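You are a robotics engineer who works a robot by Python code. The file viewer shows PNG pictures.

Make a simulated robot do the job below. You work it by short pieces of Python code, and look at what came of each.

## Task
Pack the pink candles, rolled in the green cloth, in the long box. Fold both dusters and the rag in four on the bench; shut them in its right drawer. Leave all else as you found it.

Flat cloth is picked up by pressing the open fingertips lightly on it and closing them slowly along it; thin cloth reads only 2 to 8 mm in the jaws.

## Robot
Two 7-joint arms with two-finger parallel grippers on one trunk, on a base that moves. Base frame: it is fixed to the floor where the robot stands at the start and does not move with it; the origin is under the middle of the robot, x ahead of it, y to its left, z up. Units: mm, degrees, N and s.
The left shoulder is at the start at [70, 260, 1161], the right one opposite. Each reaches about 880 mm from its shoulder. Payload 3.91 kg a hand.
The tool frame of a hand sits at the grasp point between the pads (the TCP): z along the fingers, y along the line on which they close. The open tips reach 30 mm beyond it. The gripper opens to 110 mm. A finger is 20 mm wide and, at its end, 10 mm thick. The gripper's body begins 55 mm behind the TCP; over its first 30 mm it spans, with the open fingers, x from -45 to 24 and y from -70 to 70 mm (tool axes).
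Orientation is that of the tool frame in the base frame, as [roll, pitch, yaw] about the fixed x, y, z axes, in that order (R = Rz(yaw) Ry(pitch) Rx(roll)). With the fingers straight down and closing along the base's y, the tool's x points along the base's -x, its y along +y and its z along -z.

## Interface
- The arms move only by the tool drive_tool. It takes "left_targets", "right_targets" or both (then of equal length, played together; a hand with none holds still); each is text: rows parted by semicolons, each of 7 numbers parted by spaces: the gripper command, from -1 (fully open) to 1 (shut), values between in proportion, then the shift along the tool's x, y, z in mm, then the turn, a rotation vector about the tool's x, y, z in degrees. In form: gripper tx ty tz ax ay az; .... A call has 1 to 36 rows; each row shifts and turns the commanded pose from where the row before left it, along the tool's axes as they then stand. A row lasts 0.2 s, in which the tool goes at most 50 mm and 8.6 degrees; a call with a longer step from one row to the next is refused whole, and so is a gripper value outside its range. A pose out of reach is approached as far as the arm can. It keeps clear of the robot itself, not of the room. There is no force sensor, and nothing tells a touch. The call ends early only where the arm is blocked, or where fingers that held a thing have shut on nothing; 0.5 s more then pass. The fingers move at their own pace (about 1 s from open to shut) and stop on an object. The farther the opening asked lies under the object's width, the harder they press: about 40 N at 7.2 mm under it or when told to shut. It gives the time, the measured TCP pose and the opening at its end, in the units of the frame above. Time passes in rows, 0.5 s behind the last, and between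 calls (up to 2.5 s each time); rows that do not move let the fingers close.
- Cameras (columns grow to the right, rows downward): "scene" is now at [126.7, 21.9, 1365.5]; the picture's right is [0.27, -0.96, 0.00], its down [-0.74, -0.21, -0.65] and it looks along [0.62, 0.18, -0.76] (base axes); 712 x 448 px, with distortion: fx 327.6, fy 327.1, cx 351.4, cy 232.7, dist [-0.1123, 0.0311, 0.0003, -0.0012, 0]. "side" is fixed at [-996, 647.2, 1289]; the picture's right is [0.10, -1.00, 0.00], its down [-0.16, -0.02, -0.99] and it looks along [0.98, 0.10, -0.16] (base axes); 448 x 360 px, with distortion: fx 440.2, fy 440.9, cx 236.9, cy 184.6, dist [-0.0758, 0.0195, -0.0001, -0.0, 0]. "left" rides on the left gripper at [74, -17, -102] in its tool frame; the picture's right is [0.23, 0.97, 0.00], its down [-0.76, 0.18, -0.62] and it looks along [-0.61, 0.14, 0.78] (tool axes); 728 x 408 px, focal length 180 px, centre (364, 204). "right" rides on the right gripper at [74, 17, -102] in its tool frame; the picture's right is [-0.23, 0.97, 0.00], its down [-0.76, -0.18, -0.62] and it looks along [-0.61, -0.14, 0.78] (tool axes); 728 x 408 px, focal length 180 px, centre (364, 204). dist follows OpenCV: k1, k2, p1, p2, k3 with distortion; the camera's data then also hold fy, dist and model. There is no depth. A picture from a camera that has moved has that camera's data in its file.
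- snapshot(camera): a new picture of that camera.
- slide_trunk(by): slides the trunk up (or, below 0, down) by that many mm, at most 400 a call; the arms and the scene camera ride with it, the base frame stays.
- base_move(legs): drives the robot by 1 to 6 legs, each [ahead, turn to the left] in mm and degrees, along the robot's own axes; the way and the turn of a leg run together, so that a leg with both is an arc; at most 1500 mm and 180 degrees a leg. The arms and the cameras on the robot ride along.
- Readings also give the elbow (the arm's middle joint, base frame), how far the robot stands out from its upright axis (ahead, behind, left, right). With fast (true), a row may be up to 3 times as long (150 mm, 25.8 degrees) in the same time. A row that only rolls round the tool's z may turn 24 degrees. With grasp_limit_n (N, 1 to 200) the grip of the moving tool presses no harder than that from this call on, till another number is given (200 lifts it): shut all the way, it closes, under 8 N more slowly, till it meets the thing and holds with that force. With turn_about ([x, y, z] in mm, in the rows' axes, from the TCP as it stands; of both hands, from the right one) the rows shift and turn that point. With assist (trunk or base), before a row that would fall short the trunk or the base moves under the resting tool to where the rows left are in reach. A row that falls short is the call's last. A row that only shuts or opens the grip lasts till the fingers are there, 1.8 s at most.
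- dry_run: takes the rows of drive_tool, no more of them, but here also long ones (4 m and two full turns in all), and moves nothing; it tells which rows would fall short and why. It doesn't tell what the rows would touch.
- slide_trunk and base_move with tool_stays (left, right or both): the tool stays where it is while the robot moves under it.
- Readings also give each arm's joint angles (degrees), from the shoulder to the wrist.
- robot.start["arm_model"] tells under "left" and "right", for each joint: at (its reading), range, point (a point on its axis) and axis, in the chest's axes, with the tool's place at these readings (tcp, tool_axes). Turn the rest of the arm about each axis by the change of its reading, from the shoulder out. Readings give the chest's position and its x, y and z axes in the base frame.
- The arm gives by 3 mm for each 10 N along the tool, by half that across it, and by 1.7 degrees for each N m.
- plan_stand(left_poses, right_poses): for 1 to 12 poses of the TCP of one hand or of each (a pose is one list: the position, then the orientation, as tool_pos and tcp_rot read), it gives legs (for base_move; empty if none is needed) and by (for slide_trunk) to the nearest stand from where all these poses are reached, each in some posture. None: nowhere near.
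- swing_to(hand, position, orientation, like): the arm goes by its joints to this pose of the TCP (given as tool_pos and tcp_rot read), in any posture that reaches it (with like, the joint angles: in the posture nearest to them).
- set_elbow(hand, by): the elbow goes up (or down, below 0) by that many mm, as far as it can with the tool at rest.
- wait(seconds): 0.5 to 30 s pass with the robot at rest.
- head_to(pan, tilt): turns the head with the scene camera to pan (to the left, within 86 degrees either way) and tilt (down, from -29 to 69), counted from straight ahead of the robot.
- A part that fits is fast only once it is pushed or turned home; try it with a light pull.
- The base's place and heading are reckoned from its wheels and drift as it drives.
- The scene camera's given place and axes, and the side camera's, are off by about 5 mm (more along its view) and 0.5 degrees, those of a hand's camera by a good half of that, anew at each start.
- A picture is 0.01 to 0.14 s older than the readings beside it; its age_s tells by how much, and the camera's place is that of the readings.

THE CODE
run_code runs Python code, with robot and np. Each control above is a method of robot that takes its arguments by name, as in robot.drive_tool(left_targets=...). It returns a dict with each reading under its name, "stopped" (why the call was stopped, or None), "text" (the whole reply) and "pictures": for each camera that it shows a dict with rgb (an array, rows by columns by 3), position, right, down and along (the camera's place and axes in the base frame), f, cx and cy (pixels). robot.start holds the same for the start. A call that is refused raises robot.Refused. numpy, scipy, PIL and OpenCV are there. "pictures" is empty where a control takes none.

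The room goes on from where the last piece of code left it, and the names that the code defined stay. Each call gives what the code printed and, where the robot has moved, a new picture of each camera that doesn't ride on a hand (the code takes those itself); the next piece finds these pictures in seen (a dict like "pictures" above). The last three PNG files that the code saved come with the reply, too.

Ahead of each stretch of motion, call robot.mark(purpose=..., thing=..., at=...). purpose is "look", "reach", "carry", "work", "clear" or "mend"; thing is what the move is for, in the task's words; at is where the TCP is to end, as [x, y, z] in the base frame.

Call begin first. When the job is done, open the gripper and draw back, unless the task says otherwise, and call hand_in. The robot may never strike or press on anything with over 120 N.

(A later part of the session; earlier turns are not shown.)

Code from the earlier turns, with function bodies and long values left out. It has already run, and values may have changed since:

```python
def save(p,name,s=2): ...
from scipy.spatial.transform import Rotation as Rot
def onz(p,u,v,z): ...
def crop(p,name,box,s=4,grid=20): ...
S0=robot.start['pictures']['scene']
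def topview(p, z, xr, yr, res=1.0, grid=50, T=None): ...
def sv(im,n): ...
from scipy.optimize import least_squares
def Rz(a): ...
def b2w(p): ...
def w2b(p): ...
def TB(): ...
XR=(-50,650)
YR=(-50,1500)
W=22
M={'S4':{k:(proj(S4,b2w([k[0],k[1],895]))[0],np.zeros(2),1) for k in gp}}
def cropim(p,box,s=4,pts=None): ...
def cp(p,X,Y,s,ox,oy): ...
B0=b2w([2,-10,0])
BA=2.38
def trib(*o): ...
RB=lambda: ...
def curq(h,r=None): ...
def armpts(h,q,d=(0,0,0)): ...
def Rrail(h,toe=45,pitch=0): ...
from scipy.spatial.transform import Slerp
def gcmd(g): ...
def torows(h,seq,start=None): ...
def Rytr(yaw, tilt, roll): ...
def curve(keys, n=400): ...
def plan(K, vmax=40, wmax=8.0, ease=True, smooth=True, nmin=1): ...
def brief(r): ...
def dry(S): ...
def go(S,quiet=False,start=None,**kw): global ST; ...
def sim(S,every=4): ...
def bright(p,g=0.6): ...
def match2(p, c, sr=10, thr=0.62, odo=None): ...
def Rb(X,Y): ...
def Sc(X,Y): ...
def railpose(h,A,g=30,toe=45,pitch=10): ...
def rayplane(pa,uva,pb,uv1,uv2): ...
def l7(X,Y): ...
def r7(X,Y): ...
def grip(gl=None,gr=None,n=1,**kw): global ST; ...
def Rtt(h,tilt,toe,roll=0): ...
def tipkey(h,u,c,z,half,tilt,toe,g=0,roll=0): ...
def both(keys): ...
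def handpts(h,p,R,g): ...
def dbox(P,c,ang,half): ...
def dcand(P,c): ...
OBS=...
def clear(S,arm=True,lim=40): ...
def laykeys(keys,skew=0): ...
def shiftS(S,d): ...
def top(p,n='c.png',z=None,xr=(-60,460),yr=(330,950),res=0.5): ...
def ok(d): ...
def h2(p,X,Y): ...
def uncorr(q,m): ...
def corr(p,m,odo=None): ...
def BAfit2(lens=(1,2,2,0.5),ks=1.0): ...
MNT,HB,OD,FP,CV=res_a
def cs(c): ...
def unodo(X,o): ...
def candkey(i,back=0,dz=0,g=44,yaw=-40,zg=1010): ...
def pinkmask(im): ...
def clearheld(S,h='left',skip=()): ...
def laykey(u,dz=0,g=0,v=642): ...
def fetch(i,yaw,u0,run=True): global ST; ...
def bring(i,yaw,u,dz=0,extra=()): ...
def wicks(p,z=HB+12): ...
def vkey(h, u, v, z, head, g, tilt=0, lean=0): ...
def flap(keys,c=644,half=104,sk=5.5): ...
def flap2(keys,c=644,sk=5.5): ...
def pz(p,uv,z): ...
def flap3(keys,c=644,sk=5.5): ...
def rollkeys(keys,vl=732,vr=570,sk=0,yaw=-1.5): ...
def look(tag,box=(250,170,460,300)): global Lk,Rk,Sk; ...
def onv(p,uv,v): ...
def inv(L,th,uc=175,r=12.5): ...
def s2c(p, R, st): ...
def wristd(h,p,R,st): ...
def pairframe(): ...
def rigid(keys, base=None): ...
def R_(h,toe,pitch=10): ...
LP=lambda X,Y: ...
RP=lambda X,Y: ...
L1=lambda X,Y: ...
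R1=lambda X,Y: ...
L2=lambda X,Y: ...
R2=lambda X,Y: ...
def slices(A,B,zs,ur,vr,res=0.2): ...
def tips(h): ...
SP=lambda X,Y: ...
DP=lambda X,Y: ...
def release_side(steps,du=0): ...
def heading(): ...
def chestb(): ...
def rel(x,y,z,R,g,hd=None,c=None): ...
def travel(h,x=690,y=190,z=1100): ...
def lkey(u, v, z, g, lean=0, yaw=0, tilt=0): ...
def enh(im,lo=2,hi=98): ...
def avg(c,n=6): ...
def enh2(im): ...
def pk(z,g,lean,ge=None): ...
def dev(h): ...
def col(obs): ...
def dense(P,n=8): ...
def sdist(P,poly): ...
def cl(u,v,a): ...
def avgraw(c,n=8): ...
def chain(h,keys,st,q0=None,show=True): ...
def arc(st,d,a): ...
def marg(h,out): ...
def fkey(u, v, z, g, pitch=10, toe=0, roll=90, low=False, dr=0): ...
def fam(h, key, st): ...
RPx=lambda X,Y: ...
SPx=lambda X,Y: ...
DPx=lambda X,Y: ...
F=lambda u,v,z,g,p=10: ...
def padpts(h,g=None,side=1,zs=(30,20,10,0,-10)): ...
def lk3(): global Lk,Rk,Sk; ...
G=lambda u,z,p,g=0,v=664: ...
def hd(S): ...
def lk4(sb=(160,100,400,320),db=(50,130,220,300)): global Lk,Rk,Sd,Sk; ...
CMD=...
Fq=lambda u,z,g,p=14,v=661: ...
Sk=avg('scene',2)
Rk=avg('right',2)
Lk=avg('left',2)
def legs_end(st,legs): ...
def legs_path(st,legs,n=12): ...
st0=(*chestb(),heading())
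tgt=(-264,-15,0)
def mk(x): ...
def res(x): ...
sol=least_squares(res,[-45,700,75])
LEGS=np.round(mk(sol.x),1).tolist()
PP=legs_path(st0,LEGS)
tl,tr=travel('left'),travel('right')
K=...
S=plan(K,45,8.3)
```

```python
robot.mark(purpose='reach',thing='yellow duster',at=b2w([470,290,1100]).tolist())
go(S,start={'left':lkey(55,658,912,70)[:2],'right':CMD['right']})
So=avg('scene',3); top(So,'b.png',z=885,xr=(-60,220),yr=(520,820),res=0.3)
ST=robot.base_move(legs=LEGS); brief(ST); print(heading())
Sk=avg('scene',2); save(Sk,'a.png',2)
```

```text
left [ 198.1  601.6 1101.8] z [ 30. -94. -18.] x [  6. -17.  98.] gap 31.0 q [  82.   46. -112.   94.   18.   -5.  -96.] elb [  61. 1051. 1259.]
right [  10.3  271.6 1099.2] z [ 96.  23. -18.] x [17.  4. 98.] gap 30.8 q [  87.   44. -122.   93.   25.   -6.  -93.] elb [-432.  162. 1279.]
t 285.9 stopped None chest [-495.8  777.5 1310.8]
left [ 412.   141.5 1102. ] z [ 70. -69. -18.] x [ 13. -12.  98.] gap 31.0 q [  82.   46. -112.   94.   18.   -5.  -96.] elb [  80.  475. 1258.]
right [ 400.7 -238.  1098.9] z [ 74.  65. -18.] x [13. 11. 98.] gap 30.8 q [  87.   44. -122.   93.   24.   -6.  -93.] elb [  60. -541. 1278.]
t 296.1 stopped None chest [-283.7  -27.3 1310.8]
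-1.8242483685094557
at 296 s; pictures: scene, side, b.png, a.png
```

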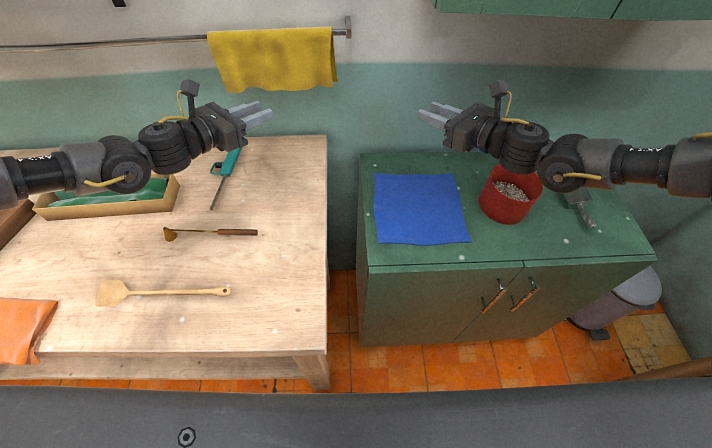

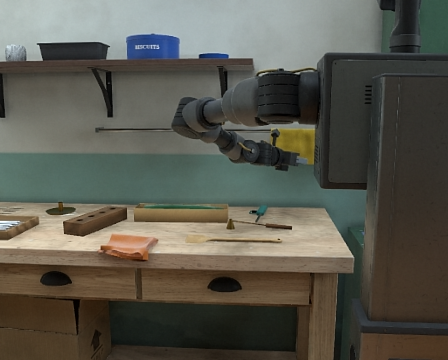

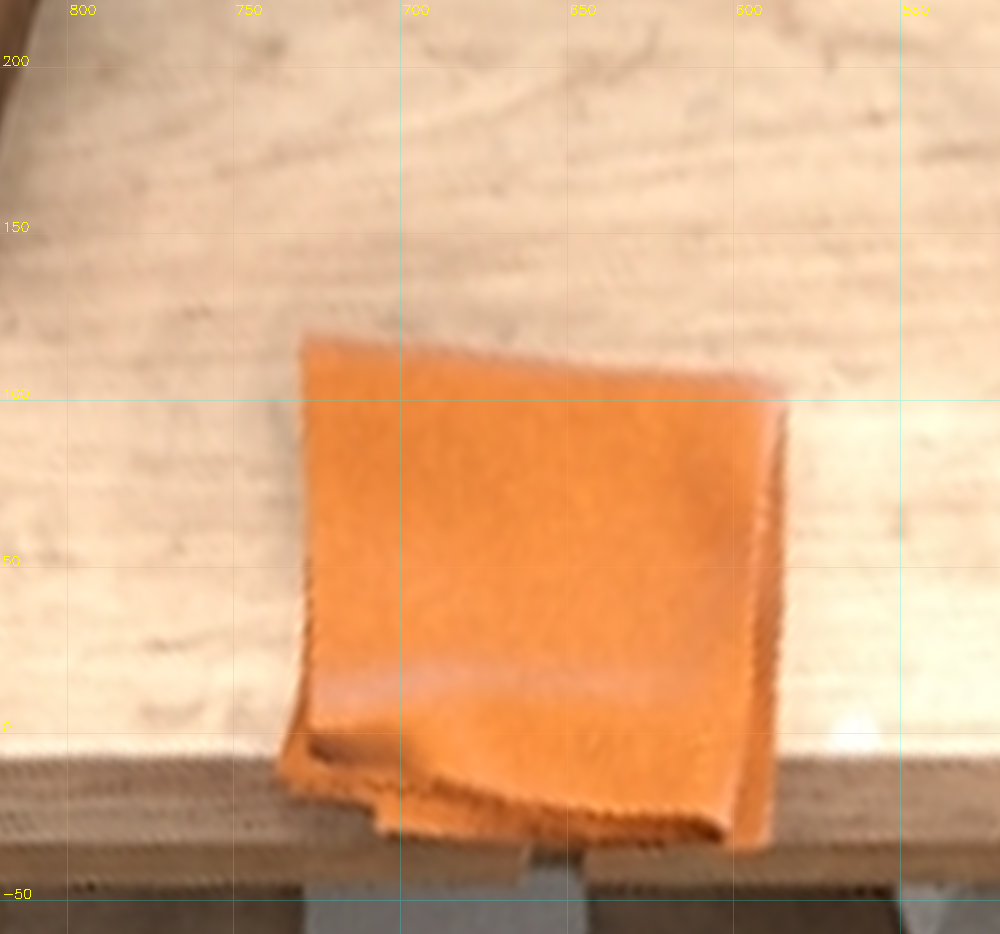

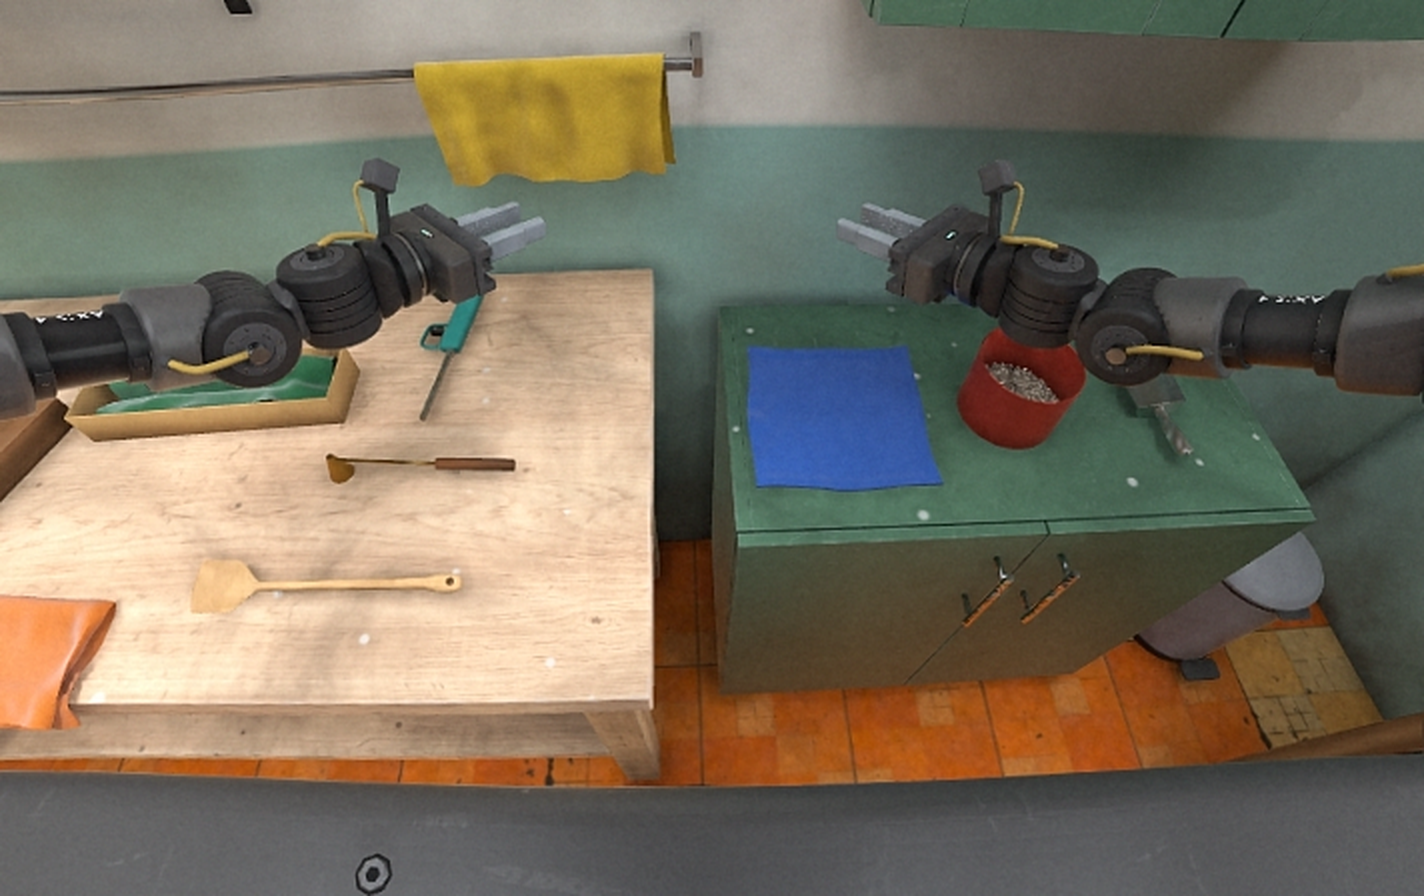

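```python
print(XR,YR,W,HB,B0,BA)
Sk=avg('scene',5)
m=match2(Sk['raw'],'scene',sr=16)
top(Sk,'a.png',z=880,xr=(-60,660),yr=(-100,700),res=0.7); top(So,'b.png',z=880,xr=(-60,660),yr=(-100,700),res=0.7)
```

```text
(-50, 650) (-50, 1500) 22 879.861094604927 [200.5 430.1   0. ] 2.38
scene 197 [-7.9  3.5] [0.4 0.8]
at 296 s; pictures: a.png, b.png
```

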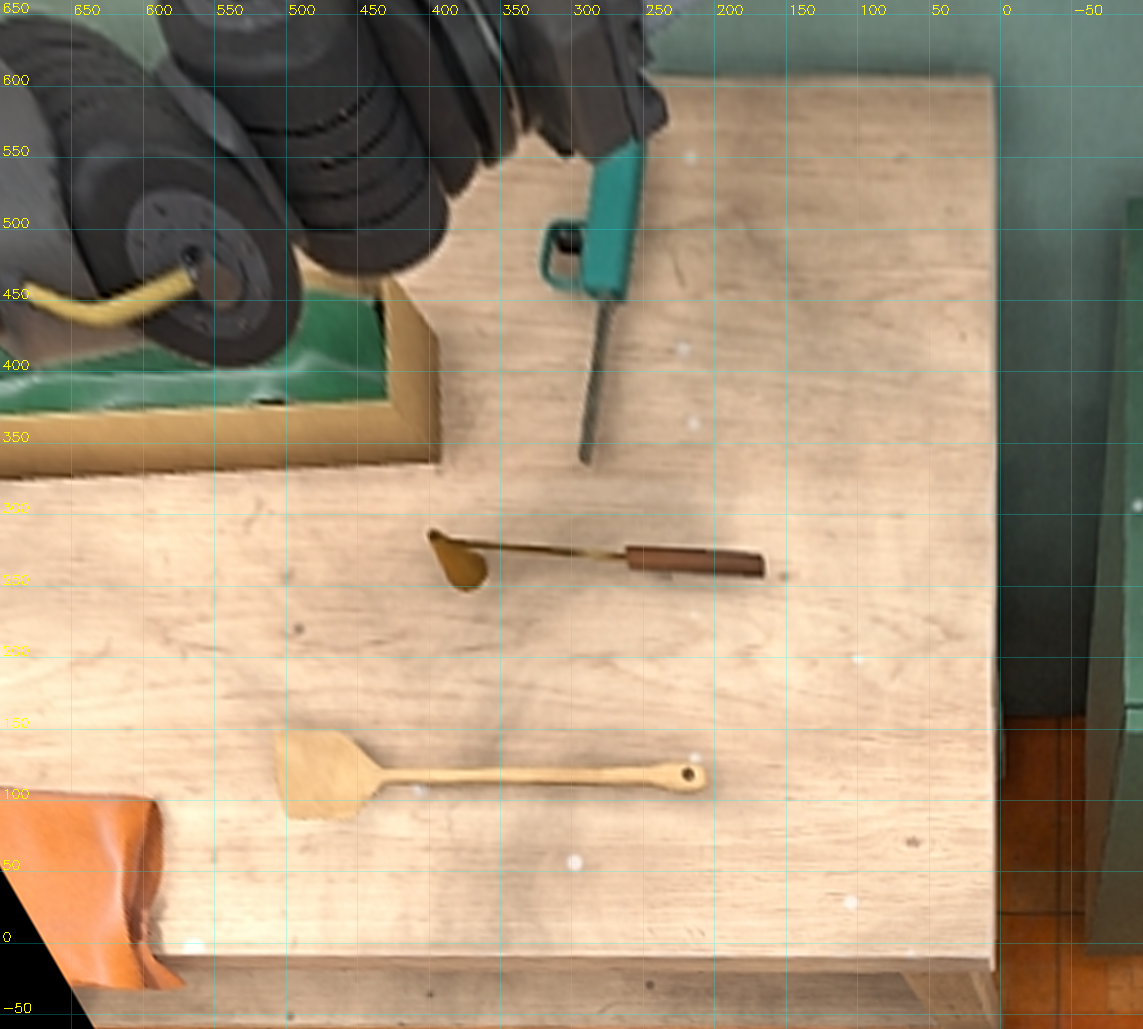

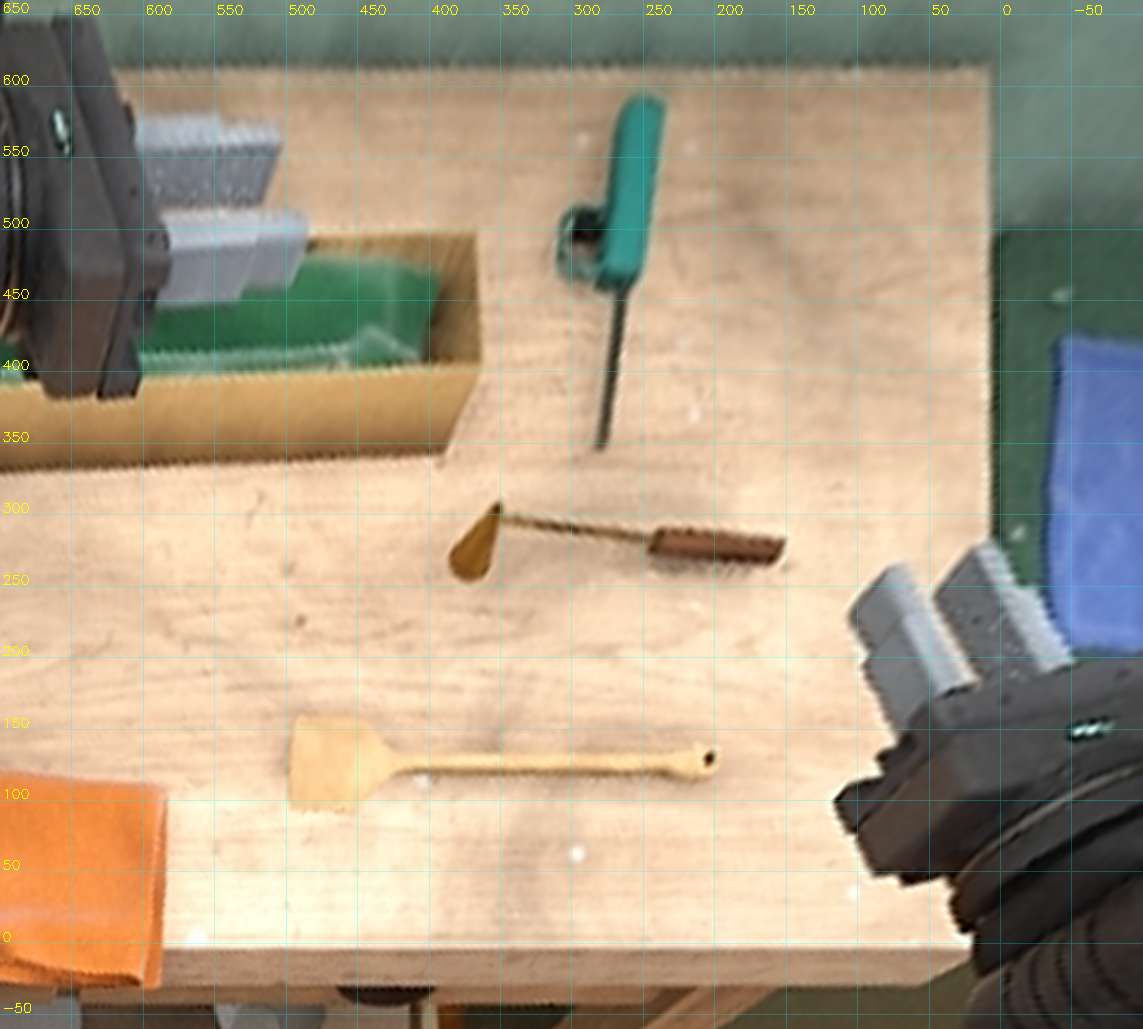

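```python
def rereg(pic,sr=16):
    global B0,BA
    m=match2(pic['raw'],'scene',sr=sr)
    P=np.array([w2b(onz(CV['S4'],*M['S4'][g][0],HB))[:2] for g in m]); D=np.array([m[g][1] for g in m])
    f=lambda x:((P@Rz(x[2])[:2,:2].T+x[:2])-(P+D)).ravel()
    x=least_squares(f,[0,0,0],loss='soft_l1').x; print('fit',x.round(2),np.abs(f(x)).mean().round(2))
    B0=B0+Rz(BA)@np.array([x[0],x[1],0]); BA=BA+x[2]
    m=match2(pic['raw'],'scene',sr=6); print(B0,BA,chestb(),heading())
rereg(Sk)
Lk=avg('left',4); Rk=avg('right',4)
sv(np.vstack([cropim(bright(Lk,.8),(0,0,728,330),2),cropim(bright(Rk,.8),(0,0,728,330),2)]),'a.png'); crop(Sk,'b.png',(190,10,370,110),8,10); crop(Sk,'c.png',(340,135,560,280),6,10)
```

```text
scene 197 [-7.9  3.5] [0.4 0.8]
fit [-8.4  3.9 -0.1] 0.28
scene 187 [-0. -0.] [0.2 0.4]
[192.  433.7   0. ] 2.2913779746885305 [-275.3  -31.6 1310.8] -1.7356263431979864
at 296 s; pictures: a.png, b.png, c.png
```

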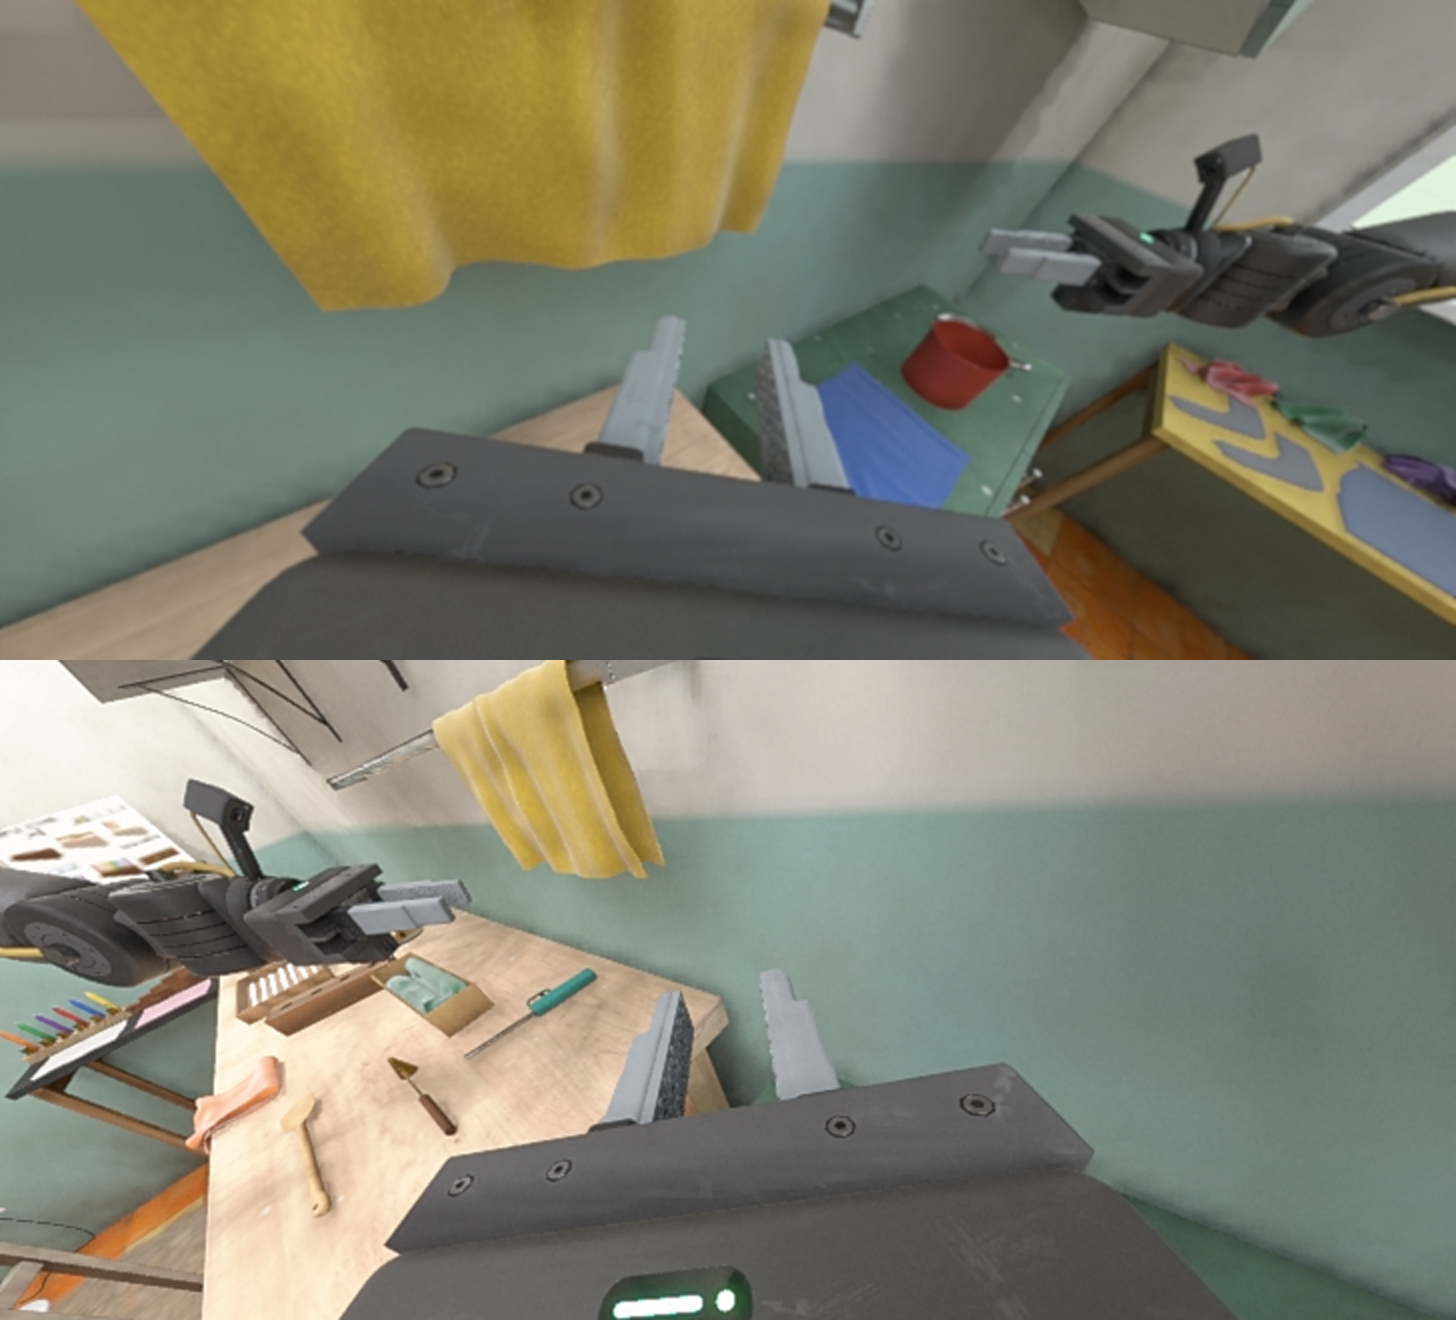

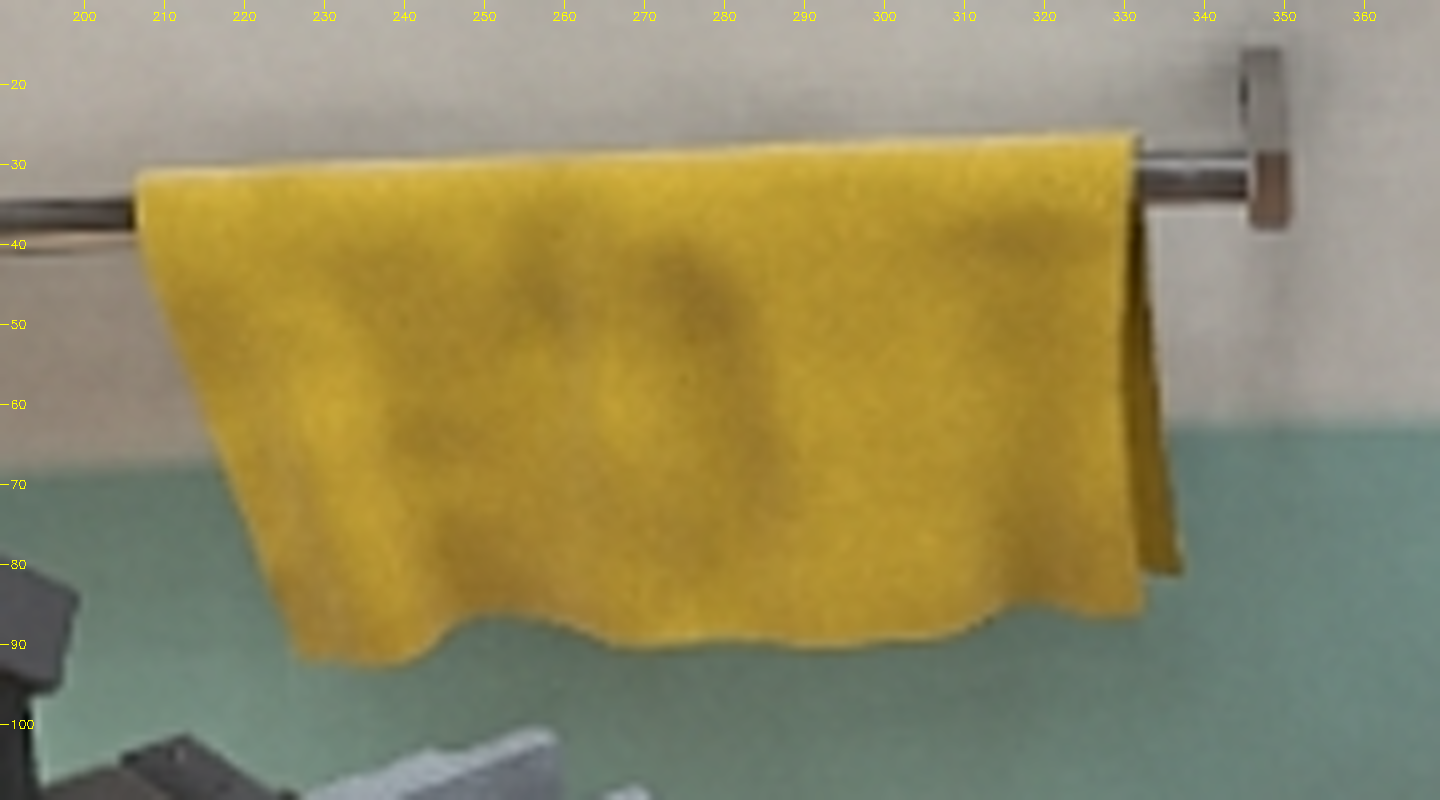

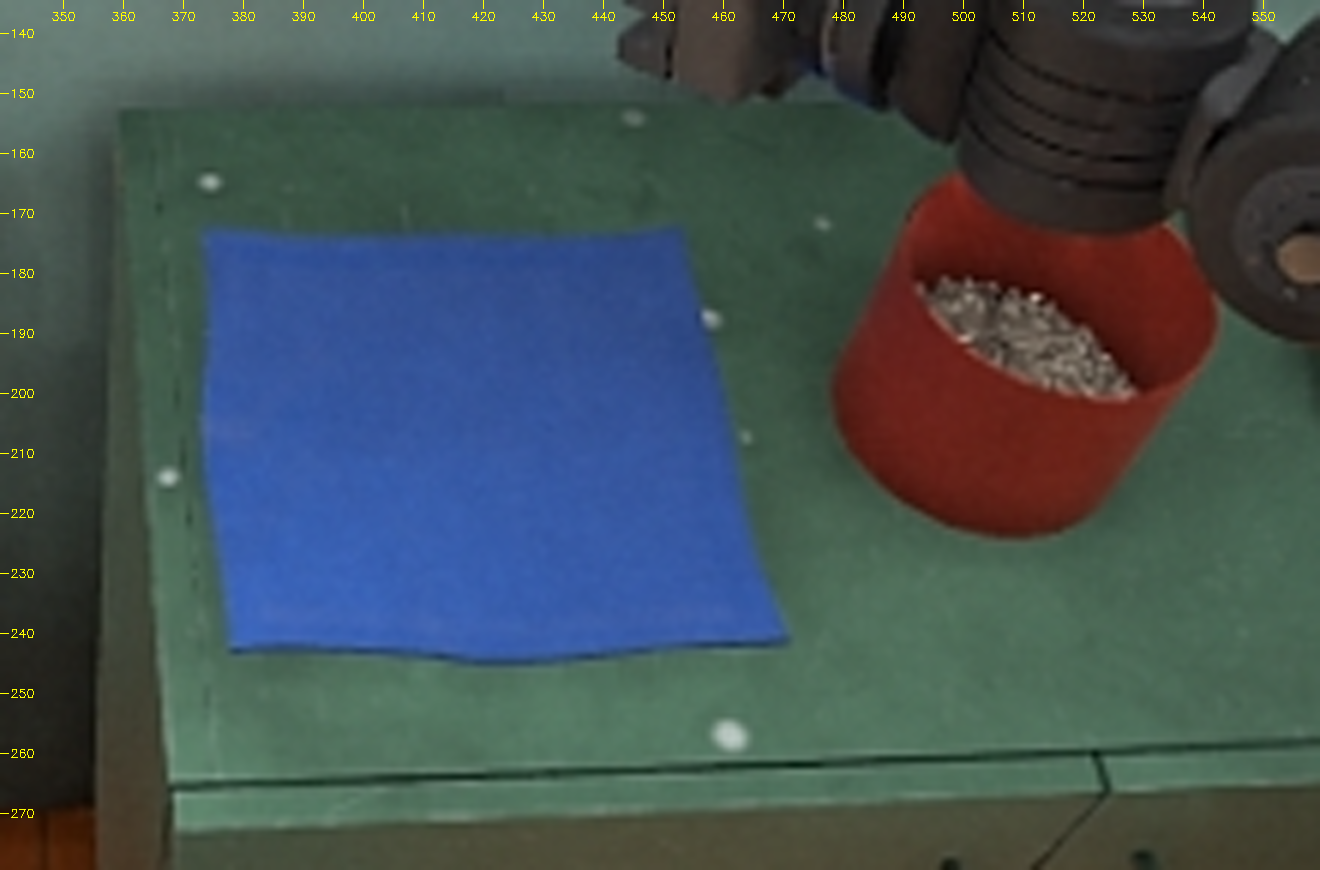

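```python
La,Ra,Sa=Lk,Rk,Sk
LA=lambda X,Y:cp(La,X,Y,2,0,0); RA=lambda X,Y:cp(Ra,X,Y-660,2,0,0); SA=lambda X,Y:cp(Sa,X,Y,8,190,10); SC=lambda X,Y:cp(Sa,X,Y,6,340,135)
print('FL',trib((La,*LA(322,311)),(Ra,*RA(525,870)),(Sa,*SA(297,660))))
print('FR',trib((La,*LA(756,233)),(Ra,*RA(646,879)),(Sa,*SA(1143,614))))
print('BR',trib((Ra,*RA(664,866)),(Sa,*SA(1185,574))))
print('rag far-right',trib((La,*LA(853,364)),(Sa,*SC(682,228))),'near-right',trib((La,*LA(970,460)),(Sa,*SC(790,642))))
print('spot',trib((La,*LA(987,492)),(Sa,*SC(730,735))))
sv(slices(La,Sa,[1078],(510,600),(-60,260),0.25),'a.png')
sv(cropim(bright(Ra,.8),(200,0,360,130),8),'b.png')
```

```text
FL (array([ 555. ,  228.8, 1068. ]), [2.1, 1.6, 1.0])
FR (array([ 552.4,  -24.4, 1073.7]), [0.3, 0.5, 0.3])
BR (array([ 565.7,  -37.4, 1078.9]), [0.1, 0.1])
rag far-right (array([ 520.4, -377.8,  802.6]), [0.7, 0.7]) near-right (array([ 274. , -371.7,  802.1]), [0.8, 0.8])
spot (array([ 230.7, -335.6,  800.6]), [0.2, 0.2])
at 296 s; pictures: a.png, b.png
```

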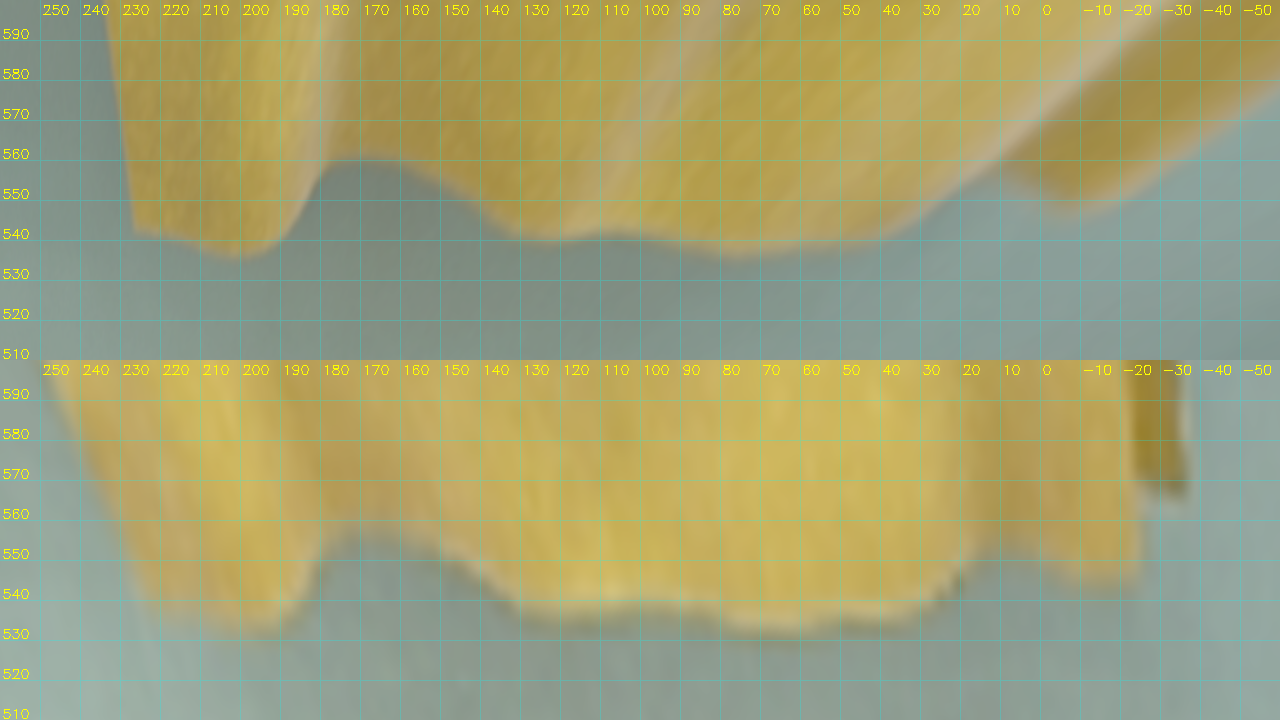

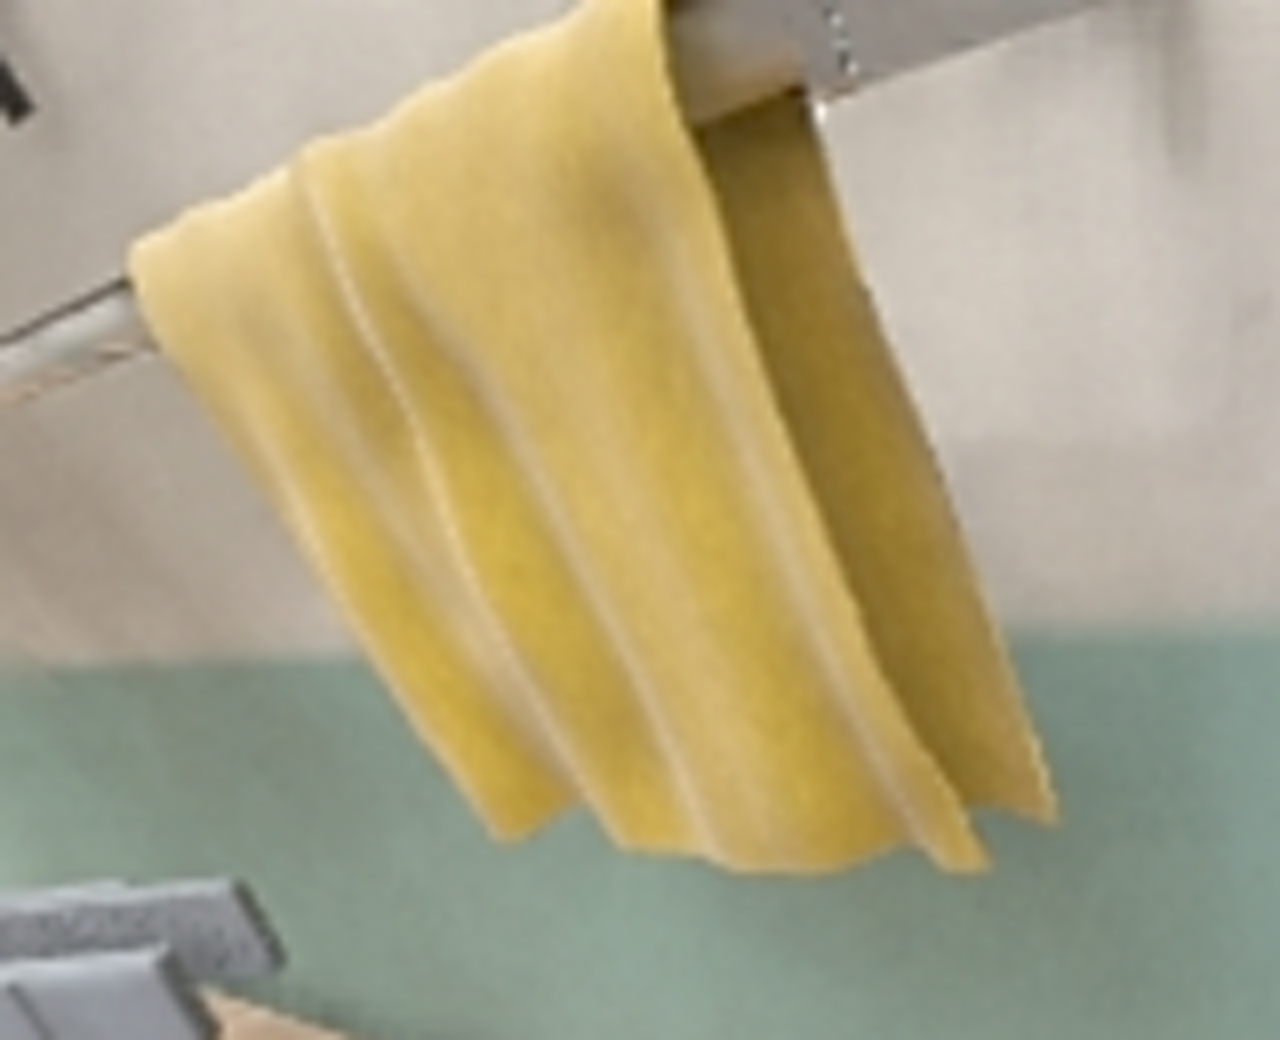

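```python
print(OBS.keys())
K={'left':[(np.array([440,245,1102.]),R_('left',44),33),railpose('left',[535,262,1097],34,45),railpose('left',[555,246,1095],34,45)],
   'right':[(np.array([450,-150,1100.]),R_('right',44),31),railpose('right',[530,-68,1096],32,45),railpose('right',[550,-46,1095],32,45)]}
S=plan(K,38,8); d=dry(S); clear(S)
if ok(d['text']):
    go(S); CMD={h:S[h][-1][:2] for h in S}
    Lb=avg('left',4); Rb_=avg('right',4); Sb_=avg('scene',3)
    sv(cropim(bright(Lb,.8),(230,0,520,220),5),'a.png'); sv(cropim(bright(Rb_,.8),(210,0,500,220),5),'b.png'); crop(Sb_,'c.png',(190,10,380,120),7,10)
```

```text
dict_keys(['stand', 'box', 'bench', 'shelf', 'snuffer', 'tray'])
8 rows: every row is in reach
left {} ikerr 0.0 qmin [  79.   41. -112.   56.   18.   -3.  -96.] qmax [  82.   53. -108.   93.   19.   26.  -87.]
right {} ikerr 0.0 qmin [  82.   12. -122.   57.   17.   -7.  -92.] qmax [  87.   42. -115.   92.   24.    0.  -82.]
left [ 522.7  254.4 1100.1] z [ 70. -70. -18.] x [ 12. -12.  98.] gap 34.1 q [  78.   41. -106.   56.   17.   26.  -89.] elb [ 106.  442. 1240.]
right [ 518.5  -55.2 1100.4] z [ 70.  69. -17.] x [13. 12. 98.] gap 30.8 q [  82.   12. -114.   56.   16.    0.  -83.] elb [ 155. -359. 1245.]
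t 298.2 stopped None chest [-274.9  -31.4 1312.9]
at 298 s; pictures: scene, side, a.png, b.png, c.png
```

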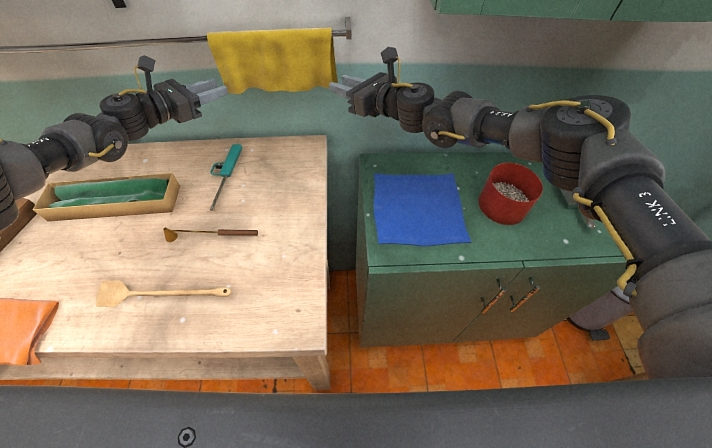

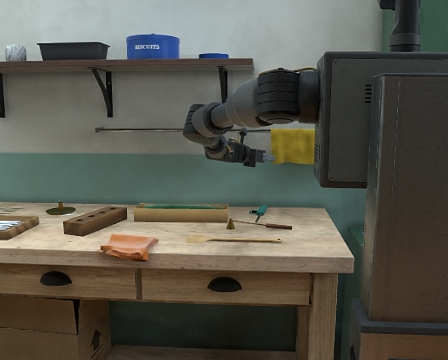

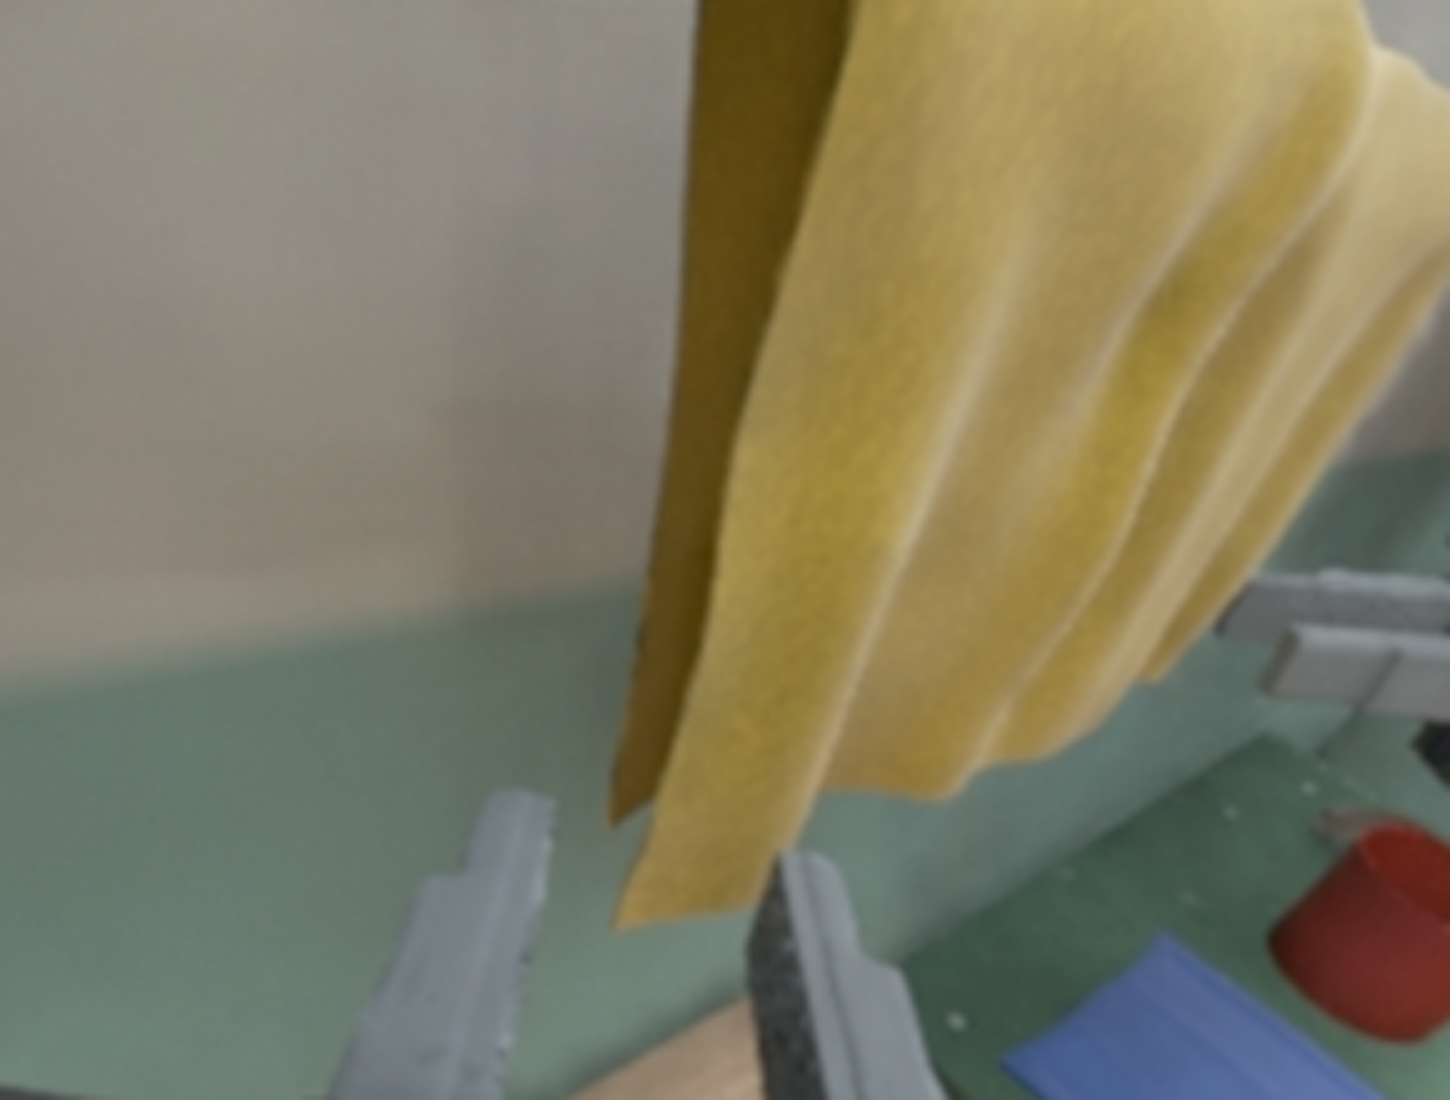

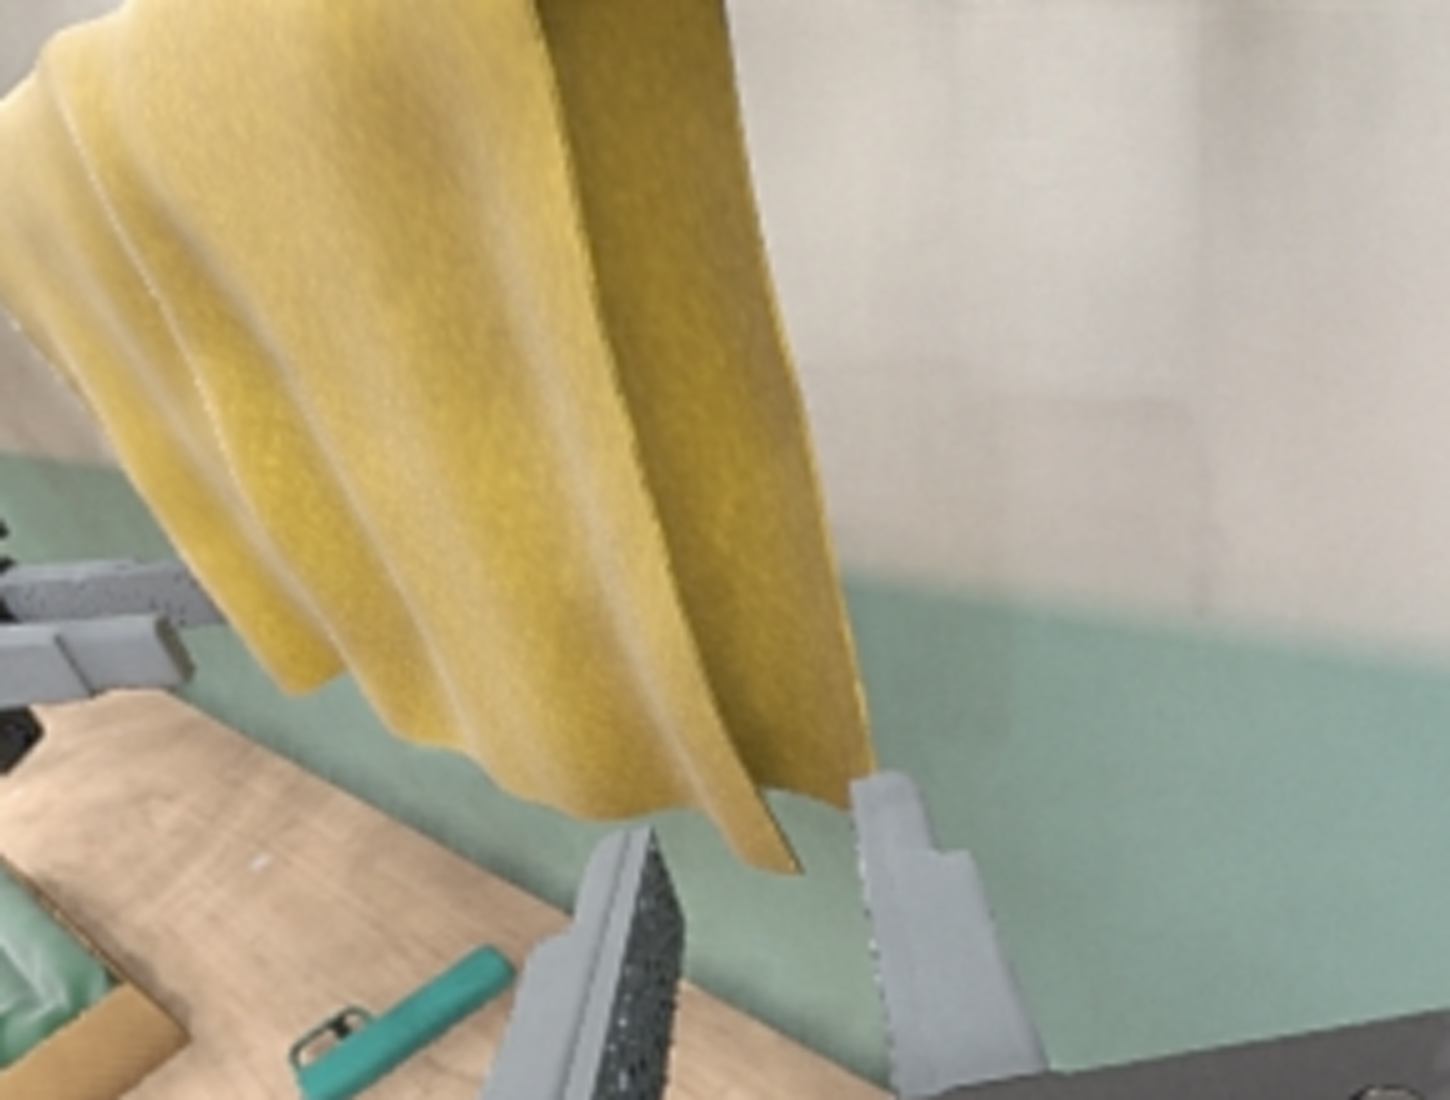

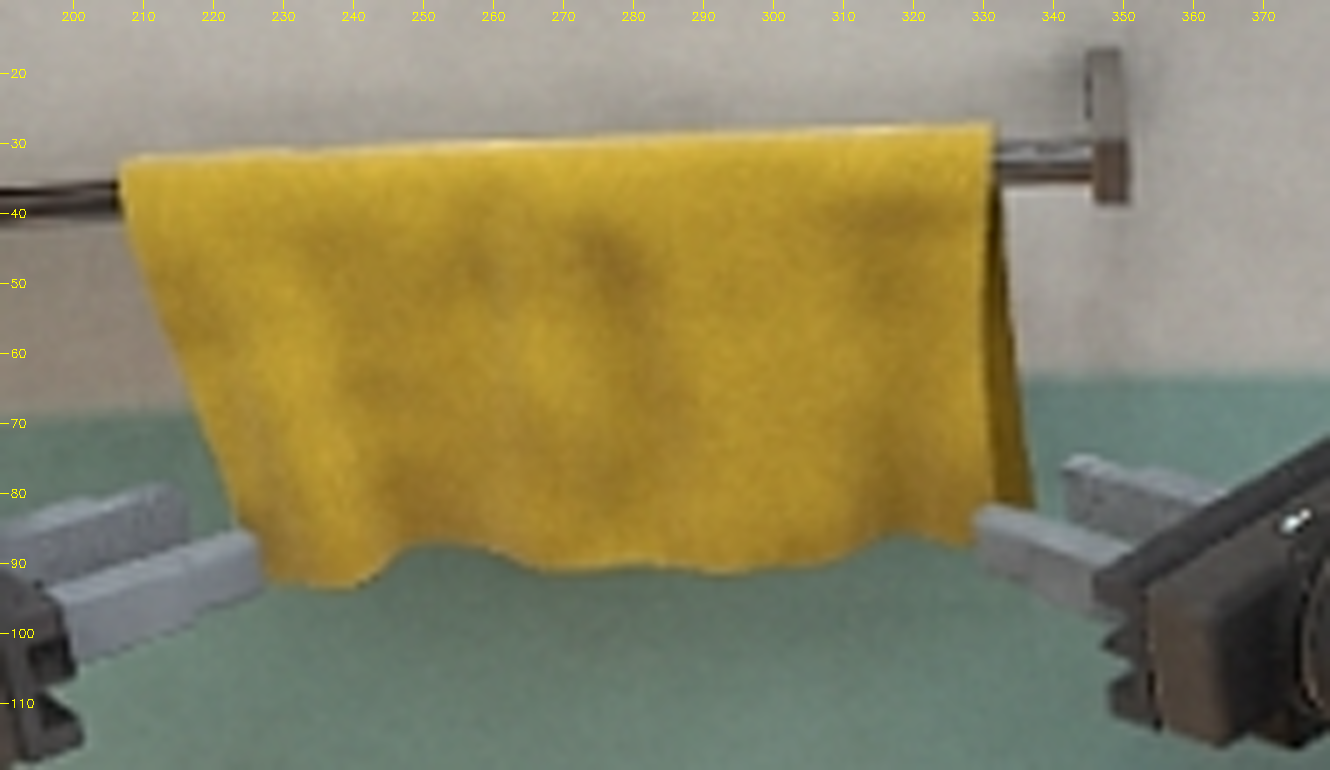

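```python
LB=lambda X,Y:cp(Lb,X,Y,5,230,0); RBp=lambda X,Y:cp(Rb_,X,Y,5,210,0); RA8=lambda X,Y:cp(Ra,X,Y,8,200,0)
print('FL',trib((La,*LA(322,311)),(Lb,*LB(614,930))))
print('FR',trib((Ra,*RA8(991,872)),(Rb_,*RBp(803,874)),(Sa,*SA(1143,614)),(La,*LA(756,233))))
for z in (1074,1078,1082): print('BL',z,pz(Lb,LB(611,827),z))
sv(np.vstack([np.hstack([topview(bright(p),z,(525,590),(180,260),0.2,10,TB()) for z in (1075,1085,1100)]) for p in (La,Lb)]),'a.png')
sv(np.vstack([np.hstack([topview(bright(p),z,(525,590),(-55,25),0.2,10,TB()) for z in (1075,1085,1100)]) for p in (Rb_,Sa)]),'b.png')
```

```text
FL (array([ 554. ,  227.8, 1070.8]), [0.1, 0.1])
FR (array([ 553.7,  -24.7, 1073.6]), [0.2, 0.9, 0.5, 0.5])
BL 1074 [ 575.  211. 1074.]
BL 1078 [ 572.  215. 1078.]
BL 1082 [ 568.  219. 1082.]
at 298 s; pictures: a.png, b.png
```

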